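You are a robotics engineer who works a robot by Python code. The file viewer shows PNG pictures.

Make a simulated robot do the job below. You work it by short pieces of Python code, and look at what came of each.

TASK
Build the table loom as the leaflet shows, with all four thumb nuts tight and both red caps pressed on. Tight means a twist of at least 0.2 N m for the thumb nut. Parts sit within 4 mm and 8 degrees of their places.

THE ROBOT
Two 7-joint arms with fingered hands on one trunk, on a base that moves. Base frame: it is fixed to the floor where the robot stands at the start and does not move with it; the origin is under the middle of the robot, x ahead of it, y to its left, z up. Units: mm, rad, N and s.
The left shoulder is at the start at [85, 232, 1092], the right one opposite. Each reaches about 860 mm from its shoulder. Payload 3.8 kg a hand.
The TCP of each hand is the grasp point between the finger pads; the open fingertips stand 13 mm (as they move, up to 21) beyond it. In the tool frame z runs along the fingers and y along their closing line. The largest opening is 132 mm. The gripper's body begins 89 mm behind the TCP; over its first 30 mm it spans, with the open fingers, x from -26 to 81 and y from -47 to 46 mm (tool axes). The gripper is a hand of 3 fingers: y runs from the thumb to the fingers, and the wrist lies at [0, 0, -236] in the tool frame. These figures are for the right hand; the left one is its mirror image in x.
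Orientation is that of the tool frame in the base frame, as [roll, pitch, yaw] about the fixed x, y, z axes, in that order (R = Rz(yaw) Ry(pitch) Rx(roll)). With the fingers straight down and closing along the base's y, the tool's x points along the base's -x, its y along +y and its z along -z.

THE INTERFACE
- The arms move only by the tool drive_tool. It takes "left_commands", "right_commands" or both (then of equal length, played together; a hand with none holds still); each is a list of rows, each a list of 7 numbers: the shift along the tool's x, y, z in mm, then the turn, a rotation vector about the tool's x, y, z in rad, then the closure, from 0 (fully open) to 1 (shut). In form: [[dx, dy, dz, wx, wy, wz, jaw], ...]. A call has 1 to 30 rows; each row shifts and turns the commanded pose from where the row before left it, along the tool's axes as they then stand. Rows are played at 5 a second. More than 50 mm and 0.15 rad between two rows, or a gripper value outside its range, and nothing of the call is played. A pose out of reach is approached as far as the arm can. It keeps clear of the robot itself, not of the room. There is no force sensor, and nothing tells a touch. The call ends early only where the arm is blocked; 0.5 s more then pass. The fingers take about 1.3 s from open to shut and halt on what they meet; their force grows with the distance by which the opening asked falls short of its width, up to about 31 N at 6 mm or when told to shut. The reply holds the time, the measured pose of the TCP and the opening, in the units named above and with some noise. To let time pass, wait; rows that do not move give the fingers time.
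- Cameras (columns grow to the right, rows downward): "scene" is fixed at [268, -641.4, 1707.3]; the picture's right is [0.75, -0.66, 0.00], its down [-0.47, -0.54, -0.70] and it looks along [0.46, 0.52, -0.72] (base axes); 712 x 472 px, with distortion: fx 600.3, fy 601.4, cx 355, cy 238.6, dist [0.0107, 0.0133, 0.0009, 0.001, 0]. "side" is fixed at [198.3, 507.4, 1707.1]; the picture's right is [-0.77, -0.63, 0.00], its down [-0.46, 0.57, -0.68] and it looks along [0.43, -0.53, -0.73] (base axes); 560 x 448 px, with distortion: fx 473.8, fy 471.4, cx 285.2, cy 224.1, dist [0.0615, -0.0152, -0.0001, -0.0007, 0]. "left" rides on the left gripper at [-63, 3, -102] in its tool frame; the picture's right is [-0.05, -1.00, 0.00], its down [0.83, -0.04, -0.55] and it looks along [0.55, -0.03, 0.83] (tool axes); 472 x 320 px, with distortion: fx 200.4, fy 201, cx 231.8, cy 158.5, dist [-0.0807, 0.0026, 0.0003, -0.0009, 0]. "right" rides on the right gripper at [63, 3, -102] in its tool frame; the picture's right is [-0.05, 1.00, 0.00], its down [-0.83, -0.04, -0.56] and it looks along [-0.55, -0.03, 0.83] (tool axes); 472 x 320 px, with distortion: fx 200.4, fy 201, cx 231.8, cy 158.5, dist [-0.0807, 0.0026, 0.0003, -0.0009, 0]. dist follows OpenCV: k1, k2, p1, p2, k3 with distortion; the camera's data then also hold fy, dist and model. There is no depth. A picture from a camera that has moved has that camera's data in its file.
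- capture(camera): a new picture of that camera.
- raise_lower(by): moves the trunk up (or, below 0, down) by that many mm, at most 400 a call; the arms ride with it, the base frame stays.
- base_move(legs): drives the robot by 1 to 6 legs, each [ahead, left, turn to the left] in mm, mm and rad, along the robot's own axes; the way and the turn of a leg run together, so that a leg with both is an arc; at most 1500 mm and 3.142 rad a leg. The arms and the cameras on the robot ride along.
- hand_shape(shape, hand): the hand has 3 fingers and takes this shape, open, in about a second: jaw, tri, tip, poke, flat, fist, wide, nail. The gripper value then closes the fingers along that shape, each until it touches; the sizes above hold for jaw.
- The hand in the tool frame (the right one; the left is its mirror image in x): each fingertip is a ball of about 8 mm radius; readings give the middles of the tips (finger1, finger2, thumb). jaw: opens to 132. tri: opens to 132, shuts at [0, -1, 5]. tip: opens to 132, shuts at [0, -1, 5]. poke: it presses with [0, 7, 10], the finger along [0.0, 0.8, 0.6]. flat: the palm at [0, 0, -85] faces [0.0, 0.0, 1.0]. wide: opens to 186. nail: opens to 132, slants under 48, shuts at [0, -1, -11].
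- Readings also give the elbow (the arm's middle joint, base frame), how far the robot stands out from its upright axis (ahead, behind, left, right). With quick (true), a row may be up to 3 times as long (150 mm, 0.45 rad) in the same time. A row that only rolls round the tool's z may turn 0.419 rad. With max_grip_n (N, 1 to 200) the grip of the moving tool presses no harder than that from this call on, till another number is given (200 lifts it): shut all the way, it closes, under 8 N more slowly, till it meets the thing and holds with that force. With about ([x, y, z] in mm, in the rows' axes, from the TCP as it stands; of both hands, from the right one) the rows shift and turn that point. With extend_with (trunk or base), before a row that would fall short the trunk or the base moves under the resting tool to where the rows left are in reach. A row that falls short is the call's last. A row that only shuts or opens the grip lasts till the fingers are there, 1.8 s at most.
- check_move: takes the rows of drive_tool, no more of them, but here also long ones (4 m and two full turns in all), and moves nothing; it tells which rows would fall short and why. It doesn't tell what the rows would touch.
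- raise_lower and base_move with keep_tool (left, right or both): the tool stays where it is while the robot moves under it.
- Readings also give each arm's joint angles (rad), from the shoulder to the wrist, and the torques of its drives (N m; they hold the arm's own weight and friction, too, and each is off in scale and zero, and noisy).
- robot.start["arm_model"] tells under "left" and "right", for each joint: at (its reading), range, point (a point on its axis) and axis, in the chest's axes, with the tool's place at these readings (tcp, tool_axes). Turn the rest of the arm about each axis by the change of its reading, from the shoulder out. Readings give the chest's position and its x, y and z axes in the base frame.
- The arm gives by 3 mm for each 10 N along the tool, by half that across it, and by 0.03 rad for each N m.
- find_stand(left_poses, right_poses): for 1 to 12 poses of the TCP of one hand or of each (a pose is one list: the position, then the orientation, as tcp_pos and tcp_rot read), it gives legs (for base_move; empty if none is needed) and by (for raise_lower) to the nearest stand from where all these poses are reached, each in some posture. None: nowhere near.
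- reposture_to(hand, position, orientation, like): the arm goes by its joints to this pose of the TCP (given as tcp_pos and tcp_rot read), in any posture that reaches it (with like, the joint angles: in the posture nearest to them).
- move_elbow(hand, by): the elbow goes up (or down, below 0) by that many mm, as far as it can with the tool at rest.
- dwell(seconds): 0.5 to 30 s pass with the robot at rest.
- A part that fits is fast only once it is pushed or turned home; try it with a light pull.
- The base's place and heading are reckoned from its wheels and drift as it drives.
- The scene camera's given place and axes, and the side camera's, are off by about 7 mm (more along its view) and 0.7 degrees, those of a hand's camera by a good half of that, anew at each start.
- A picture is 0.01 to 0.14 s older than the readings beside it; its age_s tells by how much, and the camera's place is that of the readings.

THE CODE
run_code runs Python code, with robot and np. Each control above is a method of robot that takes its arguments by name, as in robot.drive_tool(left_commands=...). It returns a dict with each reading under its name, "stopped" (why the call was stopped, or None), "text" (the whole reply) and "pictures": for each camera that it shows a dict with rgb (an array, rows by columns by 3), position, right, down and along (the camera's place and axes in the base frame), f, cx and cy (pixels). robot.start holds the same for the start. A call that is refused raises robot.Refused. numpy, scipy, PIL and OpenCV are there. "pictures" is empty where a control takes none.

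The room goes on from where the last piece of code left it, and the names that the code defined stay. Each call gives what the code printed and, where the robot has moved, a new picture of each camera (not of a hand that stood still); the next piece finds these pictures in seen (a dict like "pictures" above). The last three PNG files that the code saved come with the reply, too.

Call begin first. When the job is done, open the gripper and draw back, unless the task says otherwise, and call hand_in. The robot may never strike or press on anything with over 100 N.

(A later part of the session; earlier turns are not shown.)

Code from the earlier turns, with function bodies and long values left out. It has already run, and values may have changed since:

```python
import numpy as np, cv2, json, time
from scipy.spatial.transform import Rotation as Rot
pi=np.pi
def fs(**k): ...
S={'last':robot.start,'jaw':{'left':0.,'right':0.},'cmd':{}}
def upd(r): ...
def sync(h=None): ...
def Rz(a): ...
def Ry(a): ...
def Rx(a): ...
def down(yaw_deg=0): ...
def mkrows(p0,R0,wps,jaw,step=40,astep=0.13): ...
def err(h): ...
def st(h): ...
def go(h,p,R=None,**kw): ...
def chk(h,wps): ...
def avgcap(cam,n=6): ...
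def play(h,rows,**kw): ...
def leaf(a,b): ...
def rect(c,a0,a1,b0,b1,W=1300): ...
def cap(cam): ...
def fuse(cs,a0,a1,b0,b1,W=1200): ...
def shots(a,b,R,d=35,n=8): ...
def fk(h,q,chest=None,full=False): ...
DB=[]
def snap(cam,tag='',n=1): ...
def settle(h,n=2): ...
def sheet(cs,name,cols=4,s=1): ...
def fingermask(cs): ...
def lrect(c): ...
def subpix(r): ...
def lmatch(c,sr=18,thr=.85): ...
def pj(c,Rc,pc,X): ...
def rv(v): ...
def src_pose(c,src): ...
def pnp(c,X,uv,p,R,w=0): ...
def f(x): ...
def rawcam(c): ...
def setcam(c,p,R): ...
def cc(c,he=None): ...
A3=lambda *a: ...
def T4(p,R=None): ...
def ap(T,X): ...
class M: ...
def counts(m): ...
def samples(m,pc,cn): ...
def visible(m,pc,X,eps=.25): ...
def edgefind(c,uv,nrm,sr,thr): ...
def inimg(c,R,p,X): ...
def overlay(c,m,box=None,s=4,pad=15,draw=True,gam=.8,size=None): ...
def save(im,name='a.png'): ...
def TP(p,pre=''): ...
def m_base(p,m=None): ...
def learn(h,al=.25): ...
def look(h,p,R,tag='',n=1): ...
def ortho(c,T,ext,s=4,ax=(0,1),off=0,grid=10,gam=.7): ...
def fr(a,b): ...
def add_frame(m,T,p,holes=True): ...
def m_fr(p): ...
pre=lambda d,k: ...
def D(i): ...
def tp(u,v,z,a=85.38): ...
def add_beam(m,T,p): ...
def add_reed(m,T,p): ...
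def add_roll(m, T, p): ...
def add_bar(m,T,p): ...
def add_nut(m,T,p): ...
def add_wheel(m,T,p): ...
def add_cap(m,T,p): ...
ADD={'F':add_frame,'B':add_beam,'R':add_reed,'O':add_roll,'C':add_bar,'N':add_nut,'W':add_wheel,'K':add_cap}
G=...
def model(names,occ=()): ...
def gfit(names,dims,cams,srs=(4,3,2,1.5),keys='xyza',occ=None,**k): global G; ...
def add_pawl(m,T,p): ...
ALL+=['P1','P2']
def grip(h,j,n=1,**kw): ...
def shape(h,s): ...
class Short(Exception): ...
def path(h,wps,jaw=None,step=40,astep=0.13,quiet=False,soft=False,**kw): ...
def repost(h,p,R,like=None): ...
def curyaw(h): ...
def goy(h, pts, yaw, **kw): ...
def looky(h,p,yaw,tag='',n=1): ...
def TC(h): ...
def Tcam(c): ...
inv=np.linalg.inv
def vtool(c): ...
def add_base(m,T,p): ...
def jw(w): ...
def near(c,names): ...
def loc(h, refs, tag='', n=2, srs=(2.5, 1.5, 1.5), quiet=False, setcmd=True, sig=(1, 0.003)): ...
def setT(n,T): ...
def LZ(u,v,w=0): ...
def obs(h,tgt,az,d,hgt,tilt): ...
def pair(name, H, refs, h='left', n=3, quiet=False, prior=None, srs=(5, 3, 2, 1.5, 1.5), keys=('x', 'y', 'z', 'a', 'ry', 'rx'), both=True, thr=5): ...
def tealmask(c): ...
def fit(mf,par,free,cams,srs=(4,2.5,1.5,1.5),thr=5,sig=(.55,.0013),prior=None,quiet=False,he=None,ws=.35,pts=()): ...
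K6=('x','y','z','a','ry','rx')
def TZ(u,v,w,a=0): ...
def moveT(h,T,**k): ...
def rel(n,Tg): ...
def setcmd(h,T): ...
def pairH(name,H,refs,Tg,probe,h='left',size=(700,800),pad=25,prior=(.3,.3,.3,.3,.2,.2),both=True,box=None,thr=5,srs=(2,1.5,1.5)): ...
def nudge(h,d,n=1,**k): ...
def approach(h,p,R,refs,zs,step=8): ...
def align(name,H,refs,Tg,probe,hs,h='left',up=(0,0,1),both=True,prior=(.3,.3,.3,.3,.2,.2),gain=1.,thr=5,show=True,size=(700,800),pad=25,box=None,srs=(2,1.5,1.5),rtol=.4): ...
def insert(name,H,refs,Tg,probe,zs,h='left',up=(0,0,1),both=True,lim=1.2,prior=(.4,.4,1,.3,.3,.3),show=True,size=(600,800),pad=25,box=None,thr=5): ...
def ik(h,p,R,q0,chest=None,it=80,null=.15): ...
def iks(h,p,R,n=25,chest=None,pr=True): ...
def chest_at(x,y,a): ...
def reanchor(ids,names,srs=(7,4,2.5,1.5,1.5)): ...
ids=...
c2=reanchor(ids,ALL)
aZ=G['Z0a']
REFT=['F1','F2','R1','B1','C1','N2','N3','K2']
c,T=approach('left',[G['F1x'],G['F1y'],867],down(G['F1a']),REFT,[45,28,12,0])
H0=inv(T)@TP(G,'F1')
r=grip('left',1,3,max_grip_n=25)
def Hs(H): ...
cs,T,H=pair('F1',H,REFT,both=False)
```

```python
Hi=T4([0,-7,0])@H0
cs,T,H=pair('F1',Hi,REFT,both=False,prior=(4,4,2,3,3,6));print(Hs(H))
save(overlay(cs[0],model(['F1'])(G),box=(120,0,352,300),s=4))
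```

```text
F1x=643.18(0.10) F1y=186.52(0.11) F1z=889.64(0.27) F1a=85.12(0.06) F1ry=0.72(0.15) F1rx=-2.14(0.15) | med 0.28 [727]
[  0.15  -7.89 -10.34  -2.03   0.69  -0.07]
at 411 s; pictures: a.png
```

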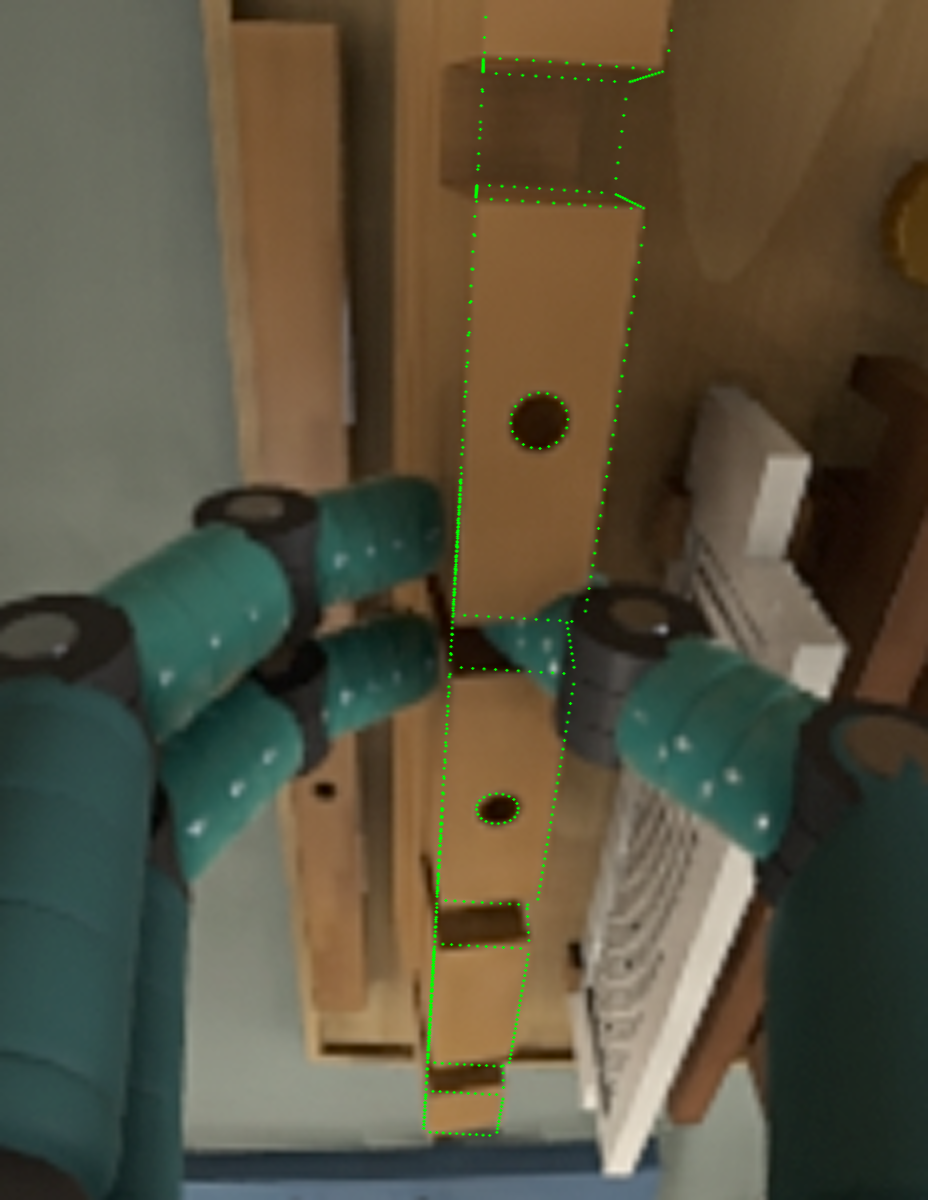

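```python
Hi=H@T4([0,0,0],Rx(np.radians(13)))
cs,T,H=pair('F1',Hi,REFT,both=False,prior=(4,4,2,3,3,6));print(Hs(H))
nudge('left',[-6,0,30],6);nudge('left',[0,0,70],5);settle('left')
cs,T,H=pair('F1',H,REFT,both=False,prior=(2,2,2,2,2,2),srs=(3,2,1.5,1.5));print(Hs(H),S['last']['left_fingertips']);HF=H
save(overlay(cs[0],model(['F1'])(G),box=(120,0,352,300),s=4))
```

```text
F1x=643.38(0.09) F1y=186.52(0.10) F1z=890.27(0.19) F1a=85.45(0.05) F1ry=0.12(0.11) F1rx=10.00(0.13) | med 0.23 [736]
[  0.12  -8.08 -10.97  10.1    0.1    0.26]
F1x=637.12(0.14) F1y=186.19(0.14) F1z=991.12(0.22) F1a=85.46(0.05) F1ry=0.26(0.10) F1rx=9.51(0.16) | med 0.21 [819]
[  0.09  -7.6  -10.84   9.62   0.24   0.26] [[-12.5, 8.5, 3.8], [12.0, 8.6, 3.9], [0.4, -10.4, 3.4]]
at 414 s; pictures: scene, left, side, a.png
```

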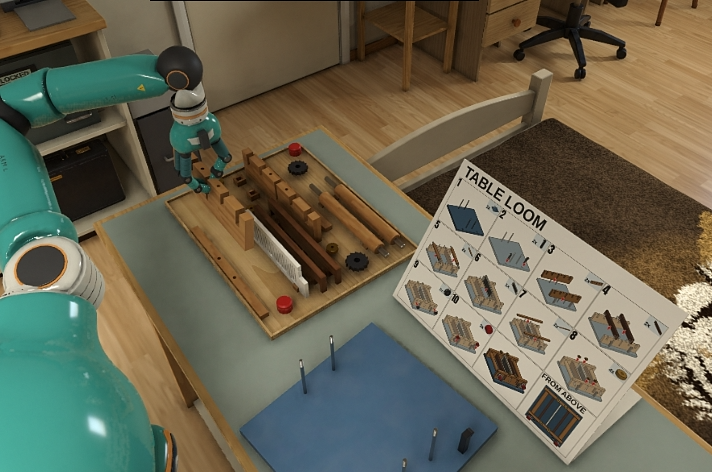

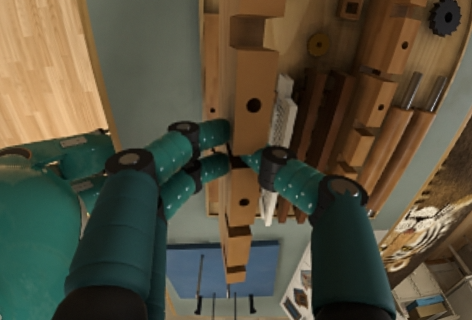

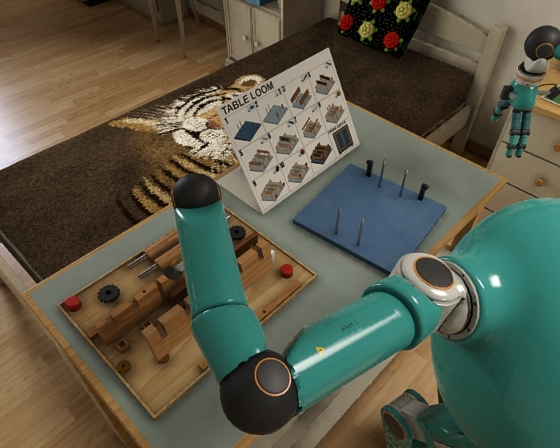

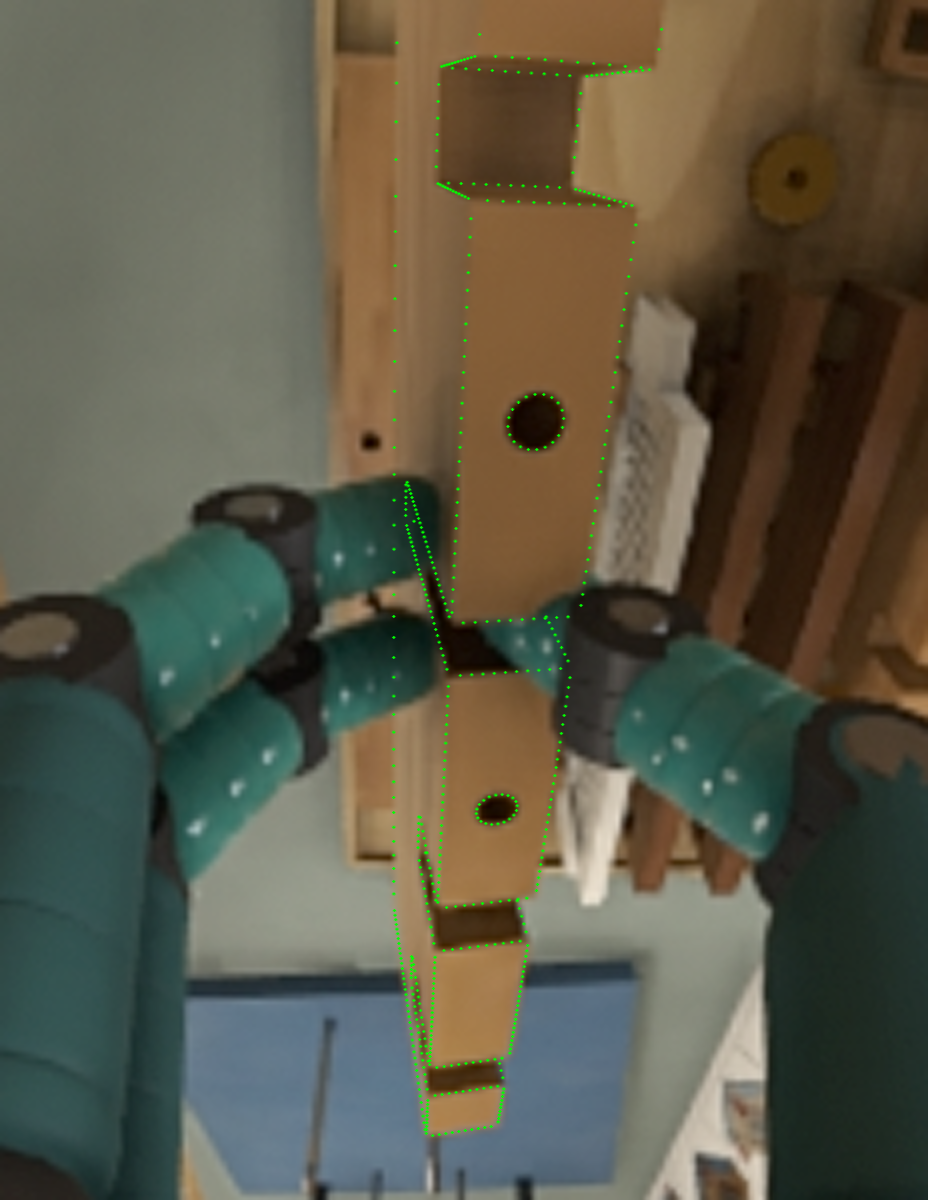

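```python
def partpath(h,H,Ts,**k): return path(h,[((T@inv(H))[:3,3],(T@inv(H))[:3,:3]) for T in Ts],**k)
def TW(p,a): return T4(p,Rz(np.radians(a)))
Tg=TZ(0,-110,G['sh']+70,0)   # frame's underside level with the stud tips
partpath('left',HF,[TW([640,150,1020],85),TW([650,-100,1020],30),TW([600,-300,1020],aZ),T4([0,0,25])@Tg],step=30,astep=.09)
p,R=obs('right',LZ(0,-110),80,135,62,28);chk('right',[(p,R)]);go('right',p,R);settle('right');settle('left')
REFZ=['Z0','P1','P2']
cs,T,H=pair('F1',HF,REFZ,prior=(1,1,1,1,1,1),srs=(3,2,1.5,1.5));print(Hs(H));HF=H
sheet([overlay(c,model(['F1']+REFZ)(G),size=(944,640),box=(0,0,472,320)) for c in cs],'a.png',2)
```

```text
left pos [ 583.2 -413.5  999.3] err [1.28 0.41 0.45] [-0.17  0.27 -0.  ] w 9.4 q [ 2.32  0.6  -1.32  1.44 -1.29  1.51  0.18] t 419.8
every row is in reach
right fingertips at the last pose, as now bent (base frame): [[485.0, -548.0, 871.0], [489.0, -527.0, 882.0], [634.0, -564.0, 877.0]]
right pos [ 559.1 -552.6  880.9] err [ 0.58 -0.06 -0.1 ] [-0.03  0.09  0.12] w 132.0 q [ 1.85  1.41 -1.43  1.63  2.19 -1.23 -2.82] t 421.8
F1x=581.69(0.14) F1y=-417.89(0.18) F1z=1011.84(0.13) F1a=2.06(0.06) F1ry=0.06(0.07) F1rx=-0.81(0.13) | med 0.23 [353, 406]
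[ -0.03  -6.74 -10.72   9.11   0.05   0.2 ]
at 423 s; pictures: scene, right, left, side, a.png
```

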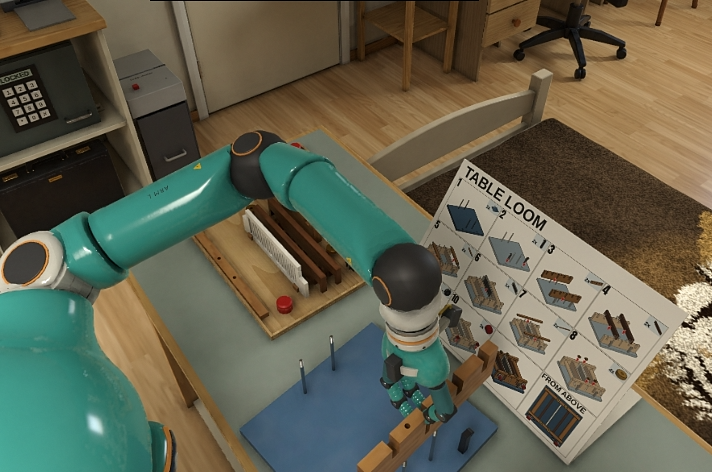

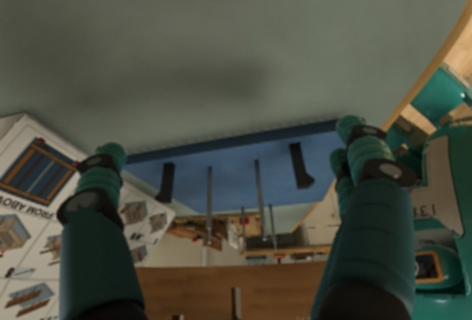

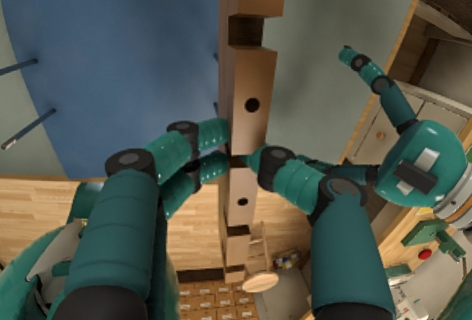

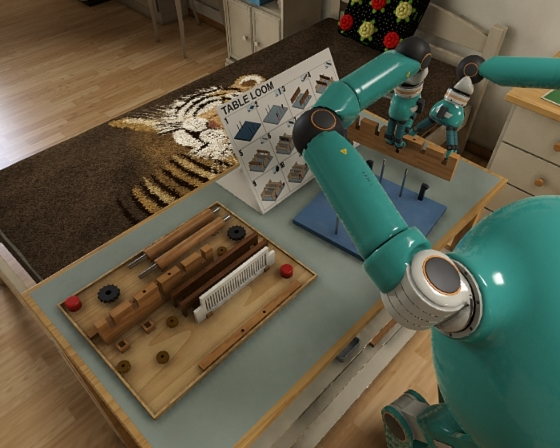

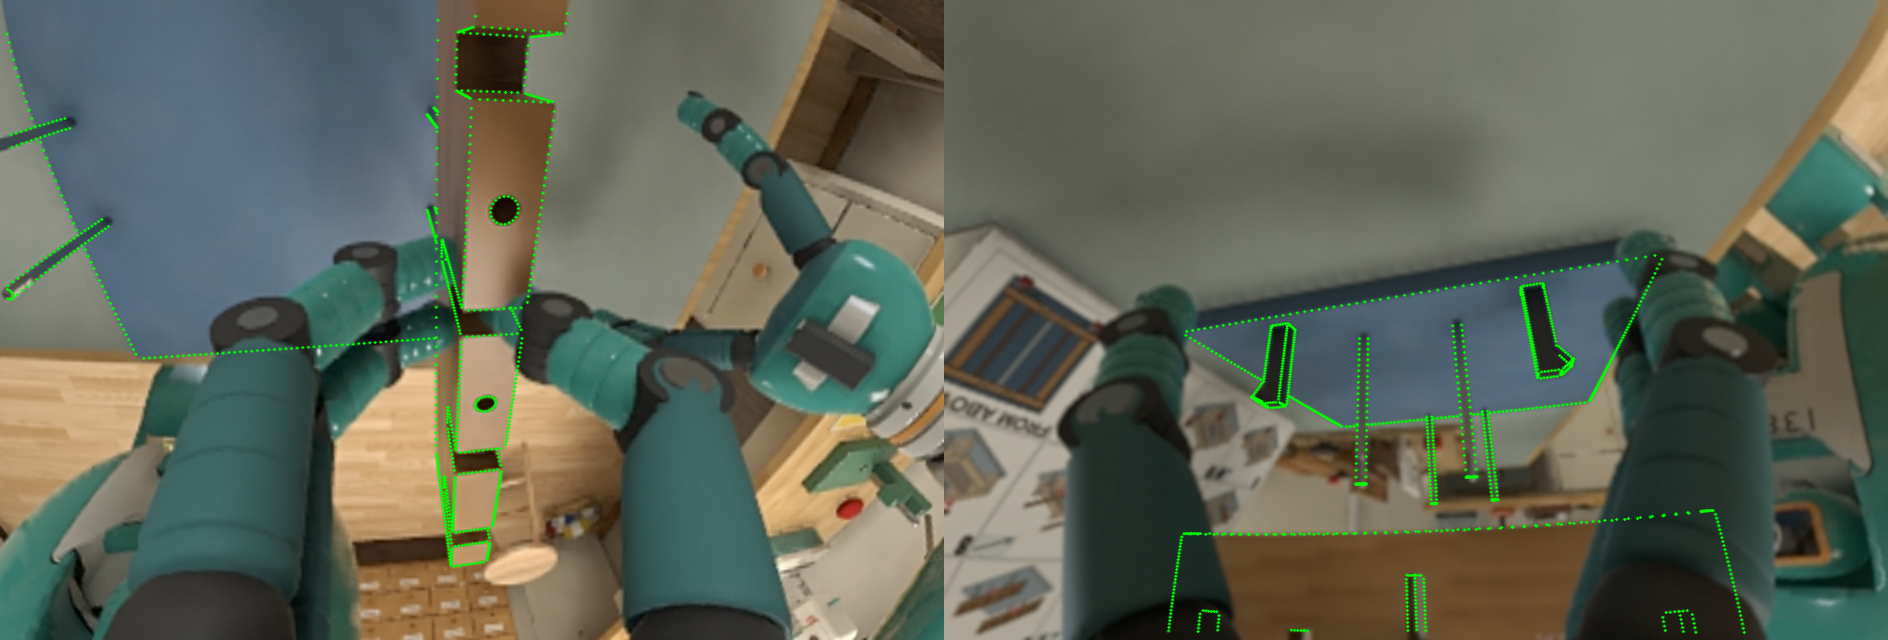

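```python
setcmd('left',T);PRF=[(-32,0,-70),(32,0,-70)]
cs,T,H=align('F1',HF,['Z0'],Tg,PRF,[18,12,7],prior=(.6,.6,.6,.5,.5,.6),show=False);print(Hs(H));HF=H
cs,T,H=align('F1',HF,['Z0'],Tg,PRF,[5,3],prior=(.6,.6,.6,.5,.5,.6),show=False,gain=.8);print(Hs(H))
sheet([overlay(cs[0],model(['F1','Z0'])(G),size=(900,800),box=(170,20,320,220)),overlay(cs[1],model(['F1','Z0'])(G),size=(900,800),box=(170,190,310,300))],'a.png',2)
```

```text
18 err [[0.75, -0.38, 0.1], [0.75, -0.34, 0.05]] rot [-0.1   0.04  0.04]
12 err [[-0.3, 0.43, -0.09], [-0.3, 0.5, -0.12]] rot [-0.06  0.03  0.06]
7 err [[0.03, -0.33, 1.01], [0.03, -0.35, 0.95]] rot [-0.05  0.06 -0.01]
[ -0.02  -6.7  -10.79   9.04   0.05   0.18]
5 err [[0.55, 0.24, -0.14], [0.55, 0.23, 0.21]] rot [ 0.28 -0.32 -0.01]
3 err [[0.66, 0.09, -0.15], [0.66, 0.12, 0.13]] rot [ 0.38 -0.25  0.03]
[ -0.02  -6.71 -10.78   9.05   0.06   0.19]
at 428 s; pictures: scene, left, side, a.png
```

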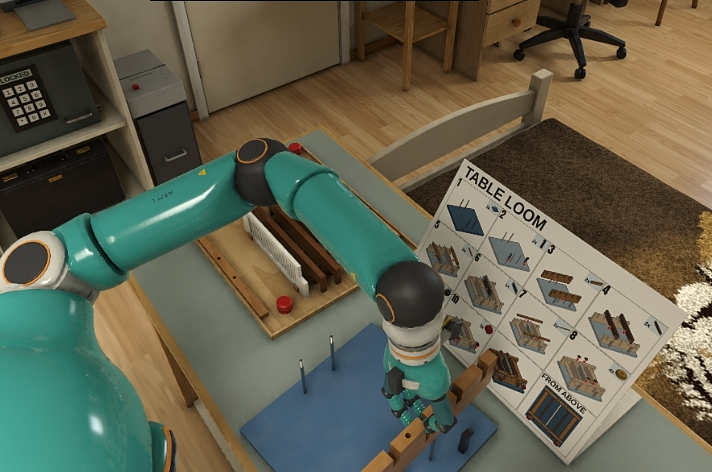

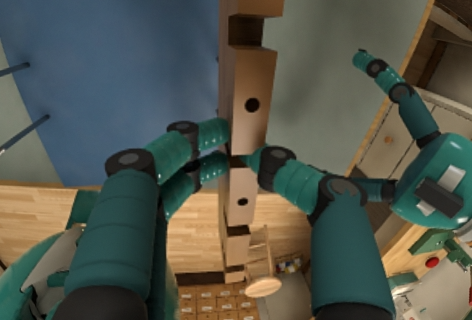

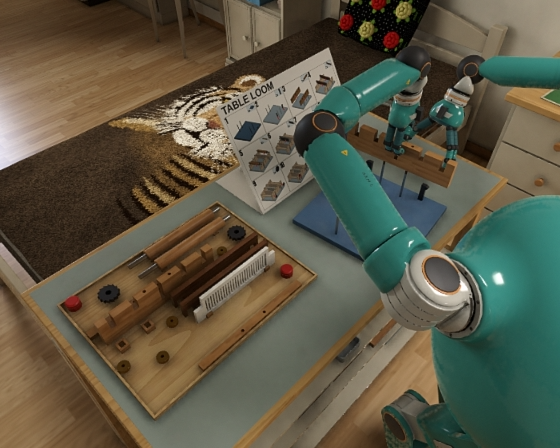

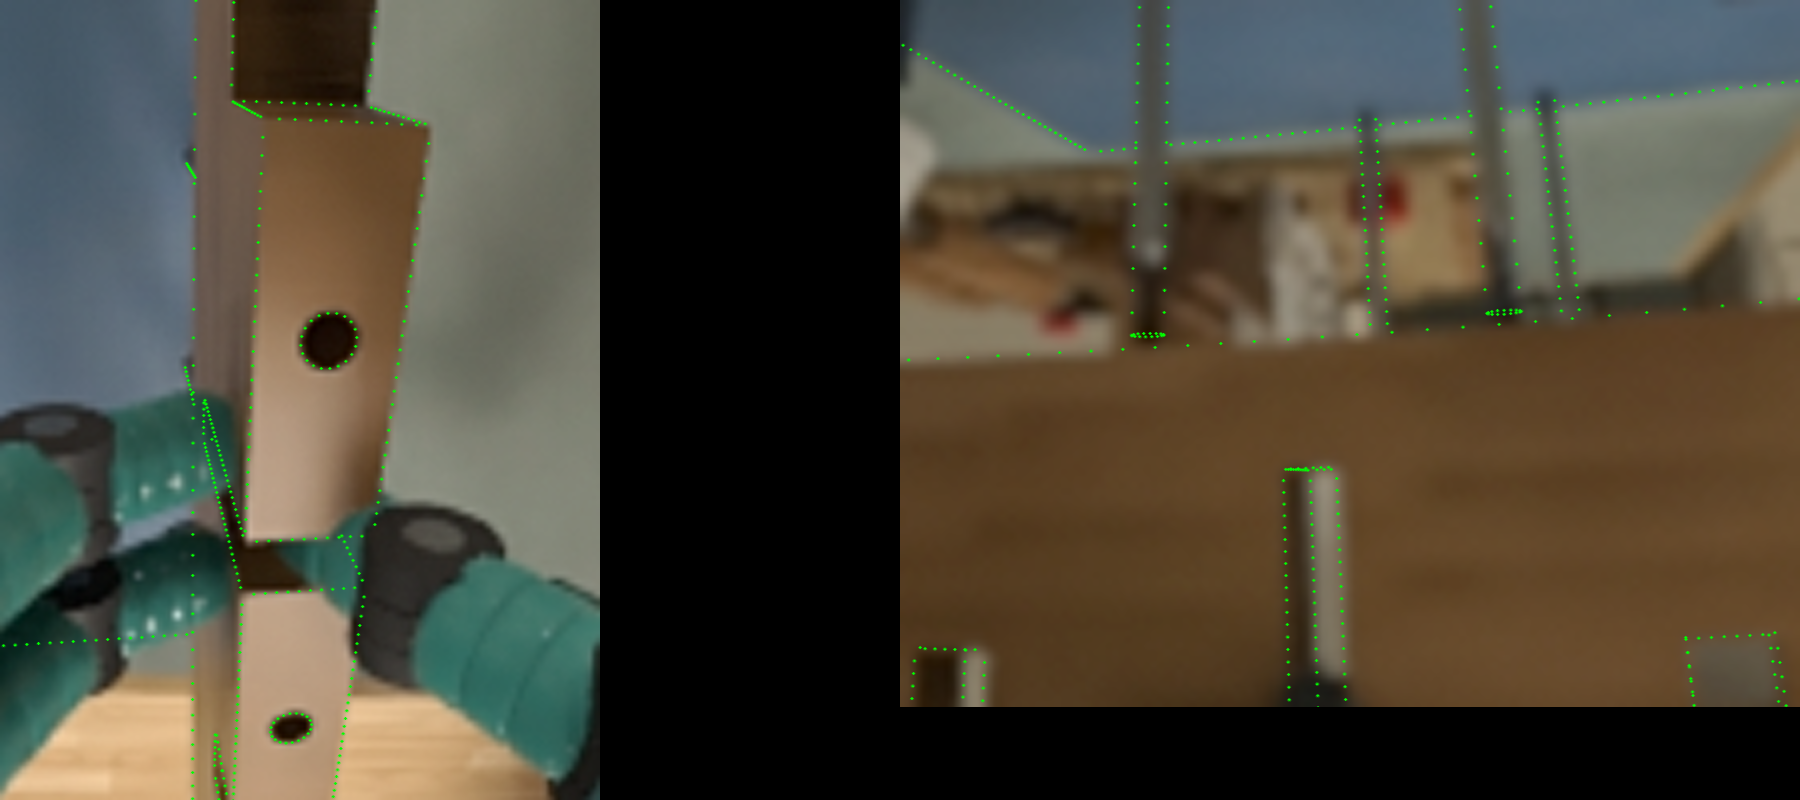

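```python
cs,T,H=insert('F1',HF,['Z0'],Tg,PRF,[1,-1.5,-4,-7],prior=(.6,.6,1,.5,.5,.6),show=False)
sheet([overlay(cs[0],model(['F1','Z0'])(G),size=(900,800),box=(170,20,320,220)),overlay(cs[1],model(['F1','Z0'])(G),size=(900,800),box=(170,190,310,300))],'a.png',2)
```

```text
1 err [[-0.16, -0.1, -0.05], [-0.16, -0.14, 0.27]] rot [ 0.28 -0.28 -0.04] tool [-0.44 -0.41  0.16] slip [-0.02 -0.    0.03] tq [17.8, 5.28, 6.11, -1.36]
-1.5 err [[0.33, 0.03, 0.26], [0.33, 0.1, 0.6]] rot [ 0.26 -0.31  0.07] tool [ 0.   -0.22  0.34] slip [-0.    0.01 -0.11] tq [18.03, 5.01, 6.3, -1.4]
-4 err [[0.51, -0.16, -0.25], [0.51, -0.09, 0.05]] rot [ 0.27 -0.28  0.07] tool [ 0.23 -0.41 -0.17] slip [-0.    0.01 -0.1 ] tq [17.87, 5.26, 5.9, -1.39]
-7 err [[0.87, -0.44, -0.28], [0.87, -0.34, -0.08]] rot [ 0.31 -0.18  0.09] tool [ 0.7  -0.68 -0.19] slip [-0.01 -0.   -0.04] tq [18.18, 5.29, 6.14, -1.18]
at 432 s; pictures: scene, left, side, a.png
```

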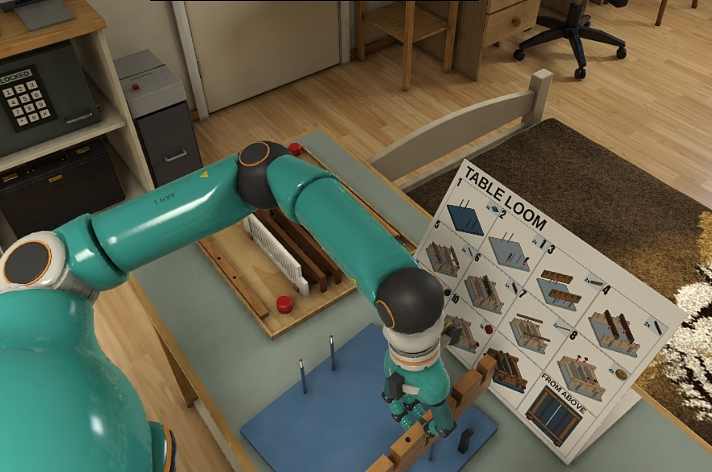

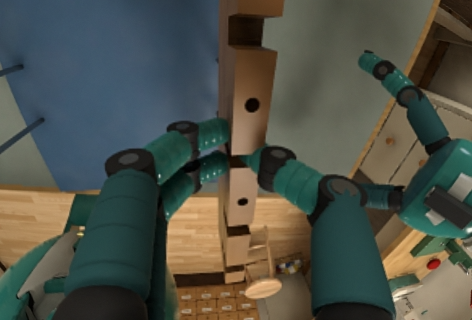

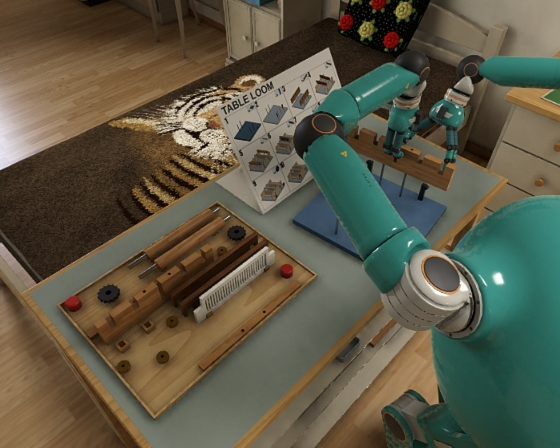

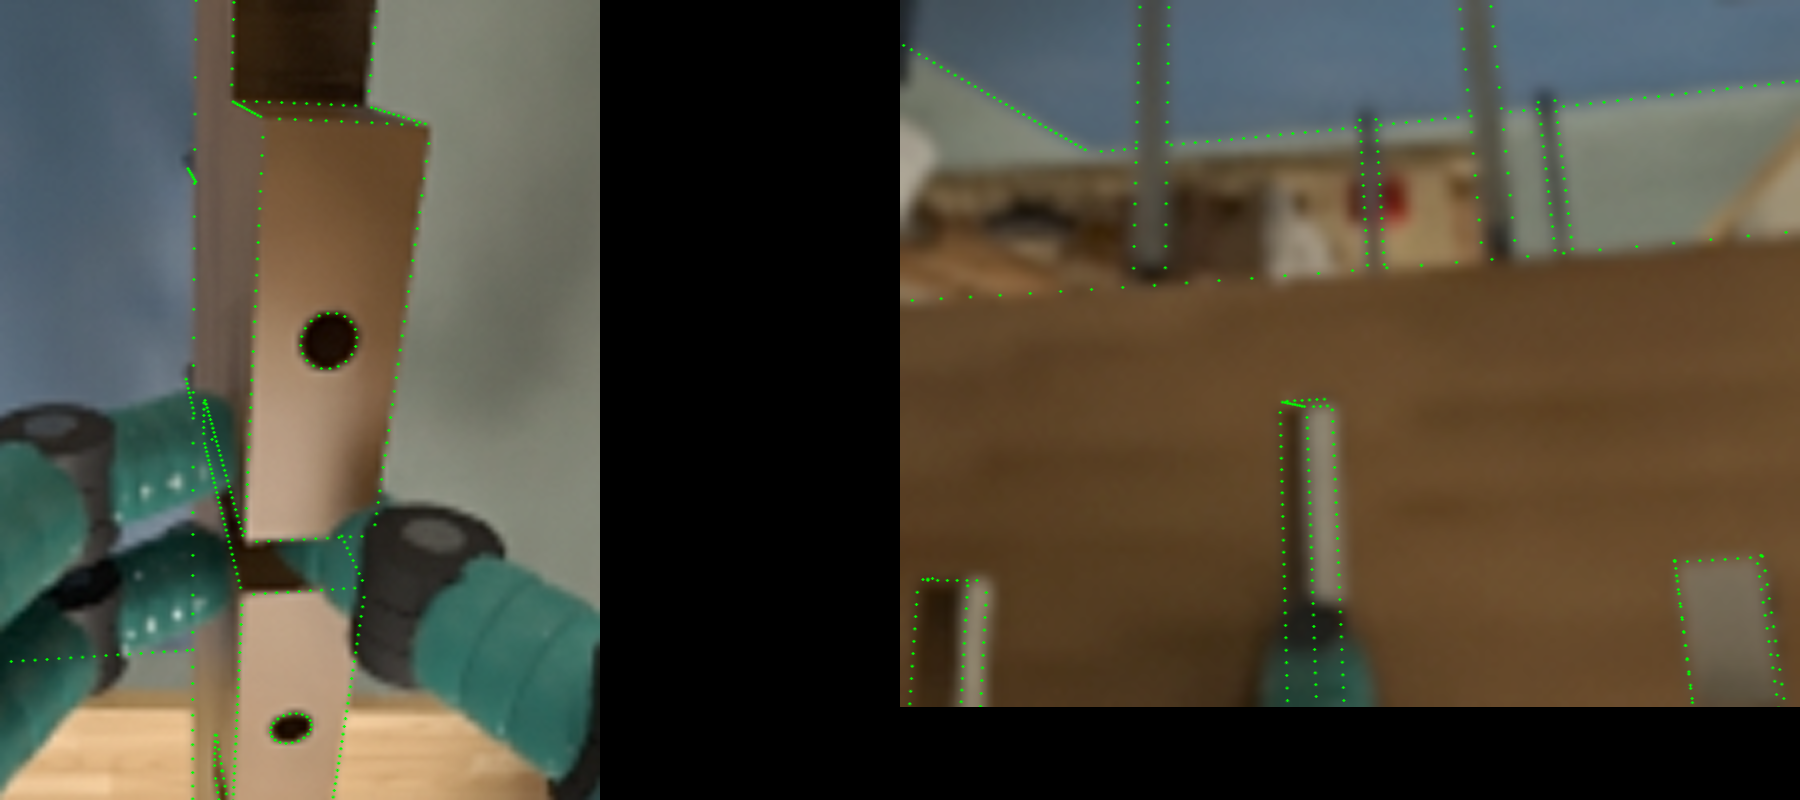

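```python
def slide(name,H,refs,Tg,probe,zs,h='left',up=(0,0,1),both=True,lim=1.8,prior=(.6,.6,1,.5,.5,.6),g=.6,thr=5,step=3,srs=(2.5,1.5,1.5)):
    up=np.array(up,float)
    for z in zs:
        want=T4(up*z)@Tg
        moveT(h,want@inv(H),step=step,quiet=True);settle(h,1)
        cs,T,H_=pair(name,H,refs,h=h,prior=prior,srs=srs,quiet=True,both=both,thr=thr,n=2)
        E=inv(want)@TP(G,name);e=ap(E,probe)-np.array(probe);ew=ap(TP(G,name),probe)-ap(want,probe);lag=ew@up
        print(z,'err',np.round(e,1).tolist(),'rot',np.degrees(Rot.from_matrix(E[:3,:3]).as_rotvec()).round(1),'slip',(H_[:3,3]-H[:3,3]).round(1),'tq',S['last'][h+'_joint torques'][:3],'cam2',cs[-1]['position'].round(1))
        if lag.max()>lim: print('held up');break
        d=ew.mean(0);d=d-up*(d@up);pc,Rc=S['cmd'][h];S['cmd'][h]=(pc+g*d,Rc)
    return cs,T,H_
pc,Rc=S['cmd']['left'];S['cmd']['left']=(pc+[.6,-.3,0],Rc)
cs,T,H=slide('F1',HF,['Z0'],Tg,PRF,[-12,-18,-25,-32,-40,-48,-56,-64,-72,-80,-88,-94,-97,-99])
sheet([overlay(c,model(['F1','Z0'])(G),size=(944,640),box=(0,0,472,320)) for c in cs],'a.png',2)
```

```text
-12 err [[-0.7, 0.1, -0.2], [-0.7, 0.0, -0.0]] rot [ 0.4 -0.2 -0.1] slip [-0.  -0.   0.1] tq [17.88, 5.69, 6.49] cam2 [ 535.7 -653.7  941.6]
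-18 err [[0.1, 0.6, -0.3], [0.1, 0.5, 0.2]] rot [-0.  -0.4 -0.1] slip [ 0.   0.2 -0.1] tq [17.43, 6.06, 6.23] cam2 [ 535.6 -653.5  941.4]
-25 err [[0.2, 0.2, -0.5], [0.2, 0.2, -0.2]] rot [ 0.2 -0.3 -0. ] slip [ 0.   0.1 -0. ] tq [18.01, 5.73, 6.6] cam2 [ 535.7 -653.5  941.5]
-32 err [[-0.6, -0.1, 0.1], [-0.6, -0.1, 0.2]] rot [ 0.4 -0.1  0.1] slip [-0.   0.  -0.1] tq [18.43, 5.13, 6.28] cam2 [ 535.5 -653.5  941.7]
-40 err [[0.4, -0.1, -0.4], [0.4, -0.2, -0.2]] rot [ 0.4 -0.2 -0.1] slip [-0.  0. -0.] tq [18.21, 5.43, 6.32] cam2 [ 535.3 -653.6  941.6]
-48 err [[-0.0, 0.2, -0.8], [-0.0, 0.2, -0.6]] rot [ 0.1 -0.2 -0. ] slip [-0.   0.1 -0. ] tq [18.17, 5.25, 6.19] cam2 [ 535.4 -653.8  941.7]
-56 err [[0.2, 0.0, -0.5], [0.2, 0.1, -0.2]] rot [ 0.4 -0.2  0.1] slip [-0.  0.  0.] tq [18.37, 4.96, 6.31] cam2 [ 535.4 -653.   941.9]
-64 err [[-1.0, 0.3, 0.3], [-1.0, 0.1, 0.4]] rot [ 0.1 -0.1 -0.1] slip [-0.   0.1 -0. ] tq [17.57, 5.67, 6.42] cam2 [ 535.2 -654.2  941.4]
-72 err [[-0.2, 0.1, 0.3], [-0.2, 0.0, 0.3]] rot [ 0.3 -0.  -0.1] slip [-0.1  0.1 -0.1] tq [18.09, 5.61, 6.23] cam2 [ 535.3 -654.   941.5]
-80 err [[0.1, 0.6, 1.0], [0.1, 0.7, 1.1]] rot [ 0.9 -0.1  0.1] slip [-0.1  0.  -0.3] tq [18.42, 5.05, 6.42] cam2 [ 535.2 -653.8  941.4]
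-88 err [[0.0, 0.5, 0.7], [0.0, 0.6, 0.8]] rot [ 0.9 -0.   0.1] slip [-0.1 -0.   0. ] tq [18.12, 4.64, 6.37] cam2 [ 535.3 -654.   941.6]
-94 err [[0.1, 0.7, 1.0], [0.1, 0.8, 1.0]] rot [ 0.9 -0.   0.1] slip [-0.1 -0.  -0. ] tq [18.52, 4.59, 6.28] cam2 [ 535.6 -654.1  941.6]
-97 err [[0.2, 0.6, 1.1], [0.2, 0.8, 1.1]] rot [1.  0.  0.2] slip [-0.1 -0.  -0. ] tq [18.2, 5.07, 6.23] cam2 [ 535.5 -654.   941.5]
-99 err [[0.1, 0.7, 3.1], [0.1, 0.9, 3.0]] rot [1.  0.  0.2] slip [-0.1  0.1 -0.1] tq [16.41, 3.66, 5.82] cam2 [ 535.5 -653.5  941.6]
held up
at 448 s; pictures: scene, left, side, a.png
```

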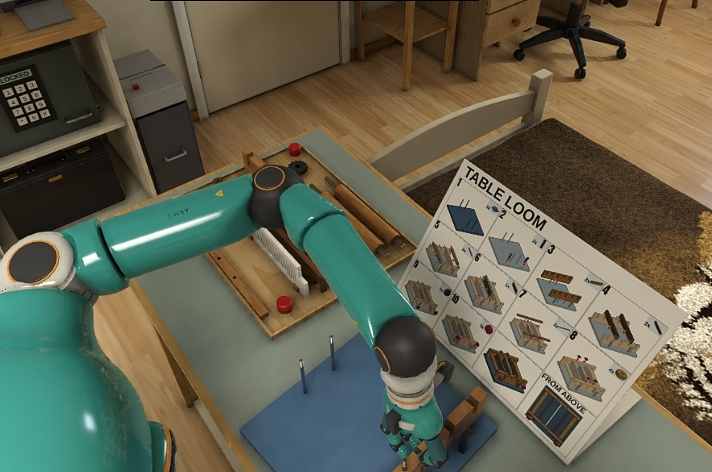

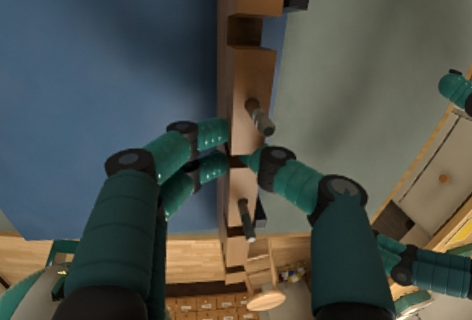

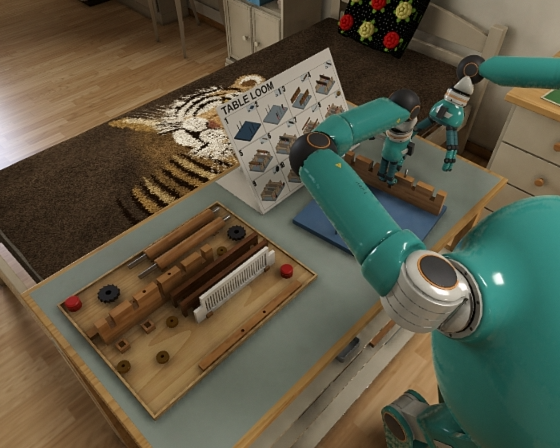

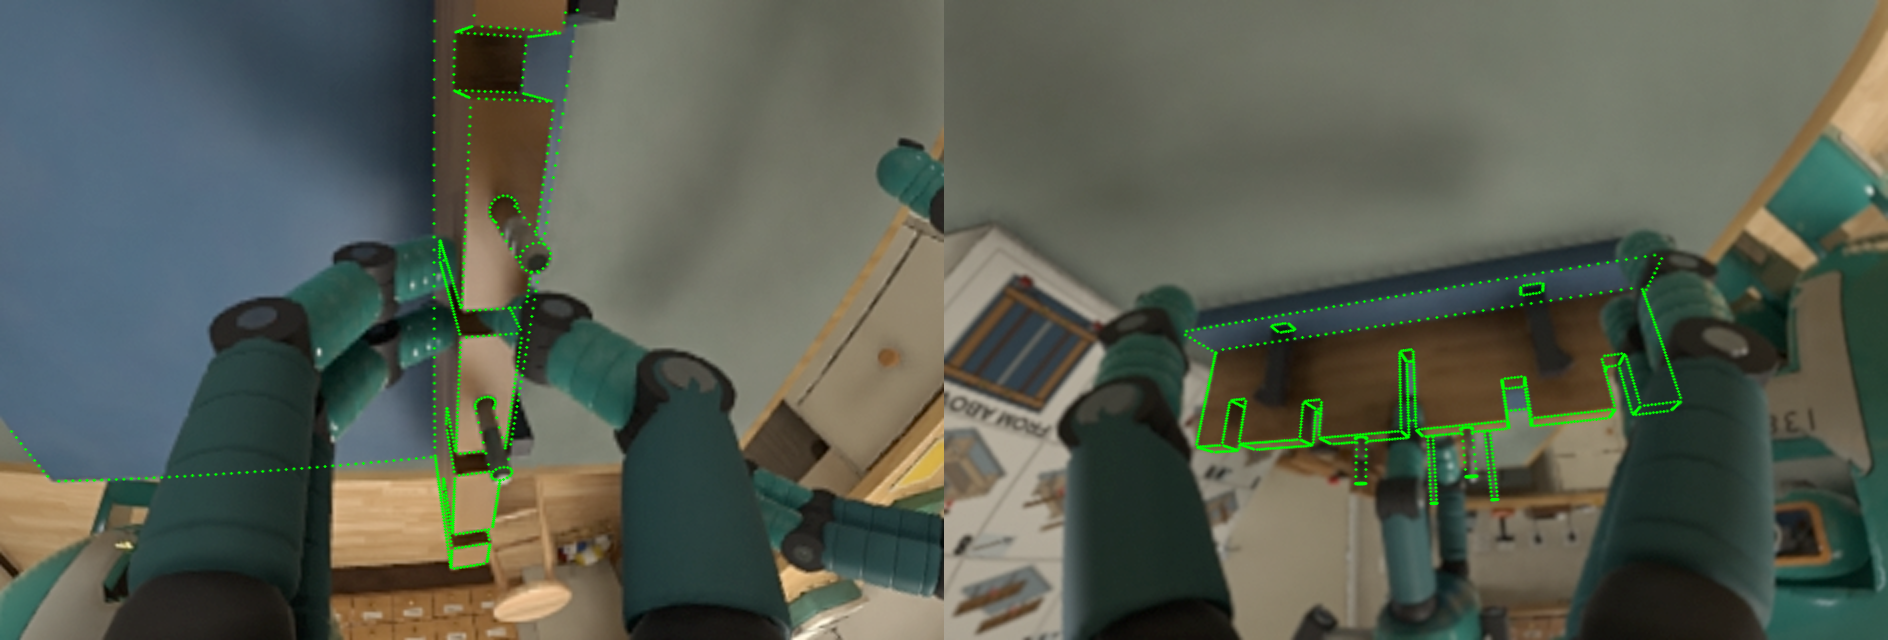

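```python
moveT('left',T4([0,0,-96.3])@Tg@inv(HF),quiet=True)
for w in(20,32,44):
    r=grip('left',jw(w),3);print(r['left_gripper_width'],r['left_fingertips'])
nudge('left',[0,0,15],3);nudge('left',[0,5,45],3);settle('left')
setT('F1',TZ(0,-110,70));ALL.append('F1')
def check(names,refs,cams=('left','right'),size=(944,640),box=(0,0,472,320),keys=K6,cs=None,thr=5,srs=(3,2,1.5),name='a.png',prior=None):
    cs=cs or [{**cc(snap(k,'chk',3)),'sig':(.8,.002)} for k in cams]
    occ=[k for k in near(cs[0],ALL) if k not in refs and k not in names]
    p,cs=fit(model(refs+names,occ),G,[n+k for n in names for k in keys],cs,srs=srs,thr=thr,prior=prior or {n+k:3 for n in names for k in K6},quiet=True);p.pop('_dx');G.update(p)
    for n in names:
        E=inv(TP(G,'Z0'))@TP(G,n);print(n,'on base',E[:3,3],Rot.from_matrix(E[:3,:3]).as_euler('ZYX',degrees=True))
    sheet([overlay(c,model(refs+names,occ)(G),size=size,box=box) for c in cs],name,2)
    return cs
cs=check(['F1','P1','P2'],['Z0'])
```

```text
18.7 [[-11.6, 16.0, 5.0], [12.1, 15.7, 5.6], [0.3, -12.6, 1.0]]
34.2 [[-11.3, 22.9, 5.6], [13.0, 22.3, 5.7], [-0.1, -27.6, 3.7]]
45.7 [[-12.2, 30.3, 4.3], [12.2, 29.3, 5.4], [0.5, -31.0, 3.6]]
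F1 on base [  -0.48 -110.93   69.81] [0.55 0.22 0.75]
P1 on base [ -81.02 -134.17   48.7 ] [177.06   0.13   0.92]
P2 on base [  79.65 -132.5    52.49] [-0.25 -0.56 -0.29]
at 455 s; pictures: scene, left, side, a.png
```

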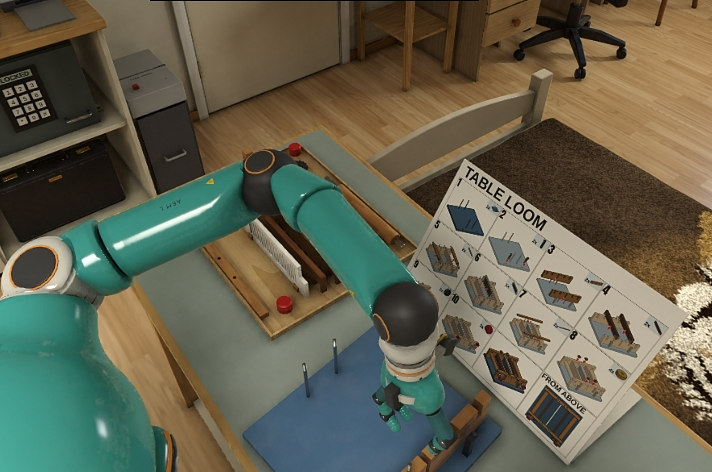

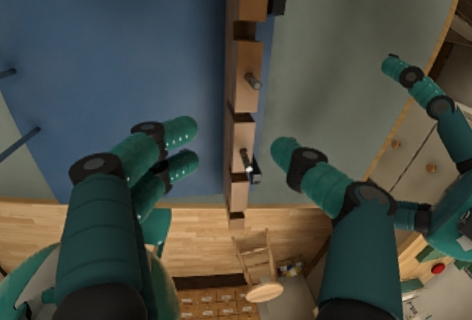

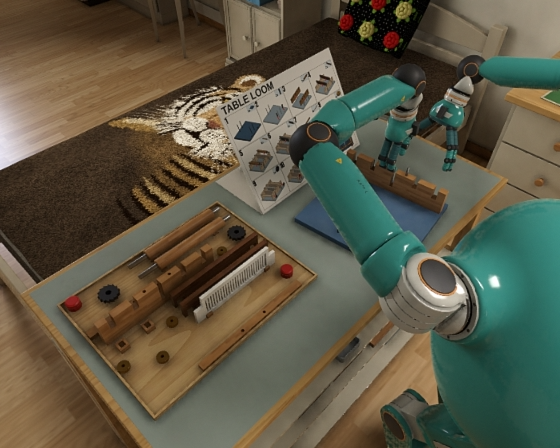

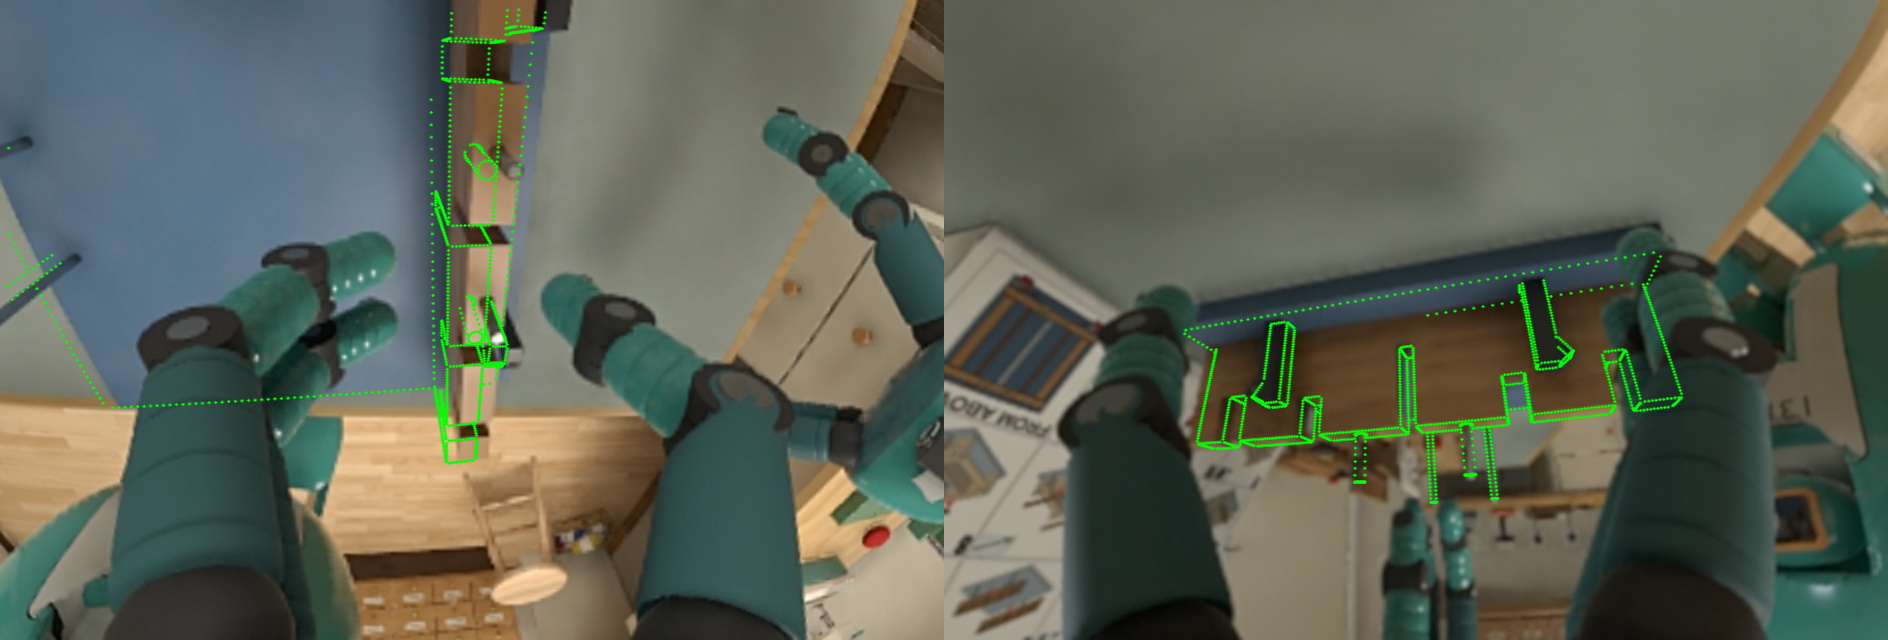

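```python
ON={'F1':T4([0,-110,70]),'P1':T4([-80,-134,52],Rz(pi)),'P2':T4([80,-134,52])}
def place_on():
    for n,E in ON.items(): setT(n,TP(G,'Z0')@E)
def m_loom(p):
    m=M();Tz=TP(p,'Z0');add_base(m,Tz,p)
    for n,E in ON.items(): ADD[n[0]](m,Tz@E,p)
    return m
def reloom(ids,srs=(6,4,2.5,1.5,1.5),names=(),keys=K6,show=True):
    global aZ
    cs=[cc(DB[i]) for i in ids]
    p,cs=fit(m_loom,G,['Z0x','Z0y','Z0a'],cs,srs=srs);p.pop('_dx');G.update(p);place_on();aZ=G['Z0a']
    if names:
        p,cs=fit(model(['Z0']+list(ON)),G,[n+k for n in names for k in keys],cs,srs=(2.5,1.5,1.5),prior={n+k:3 for n in names for k in K6},quiet=True);p.pop('_dx');G.update(p)
        for n in names:
            E=inv(TP(G,'Z0'))@TP(G,n);ON[n]=E;print(n,'on base',E[:3,3],Rot.from_matrix(E[:3,:3]).as_euler('ZYX',degrees=True))
    if show: sheet([overlay(c,m_loom(G),size=(630,430),box=(0,0,472,320)) for c in cs],'a.png',3)
    return cs
go('right',S['cmd']['right'][0]+[-20,-50,70],quiet=True);goy('right',[400,-620,980],40)
G['Z0y']-=9;G['Z0x']+=1
ids=[looky('left',p,y,'re') for p,y in[([580,-400,965],0),([580,-340,955],90),([580,-400,955],90),([580,-300,955],0),([580,-400,960],-90),([580,-260,955],-90)]]
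cs=reloom(ids,srs=(8,6,4,2.5,1.5,1.5),names=['F1','P1','P2'])
```

```text
right pos [ 402.  -621.7  979.7] err [ 2.  -1.7 -0.3] [0.07 0.06 0.08] w 132.0 q [ 2.11  1.84 -1.32  2.11  1.95 -1.67 -1.85] t 458.3
Z0x=577.54(0.25) Z0y=-319.08(0.25) Z0a=2.40(0.04) | med 0.26 [497, 306, 404, 366, 736, 115]
F1 on base [  -0.3  -110.43   70.12] [ 0.06  0.1  -0.21]
P1 on base [ -80.5  -133.8    51.53] [178.18  -0.57  -0.89]
P2 on base [  79.87 -133.59   51.98] [-2.04 -0.36 -0.98]
at 473 s; pictures: scene, right, left, side, a.png
```

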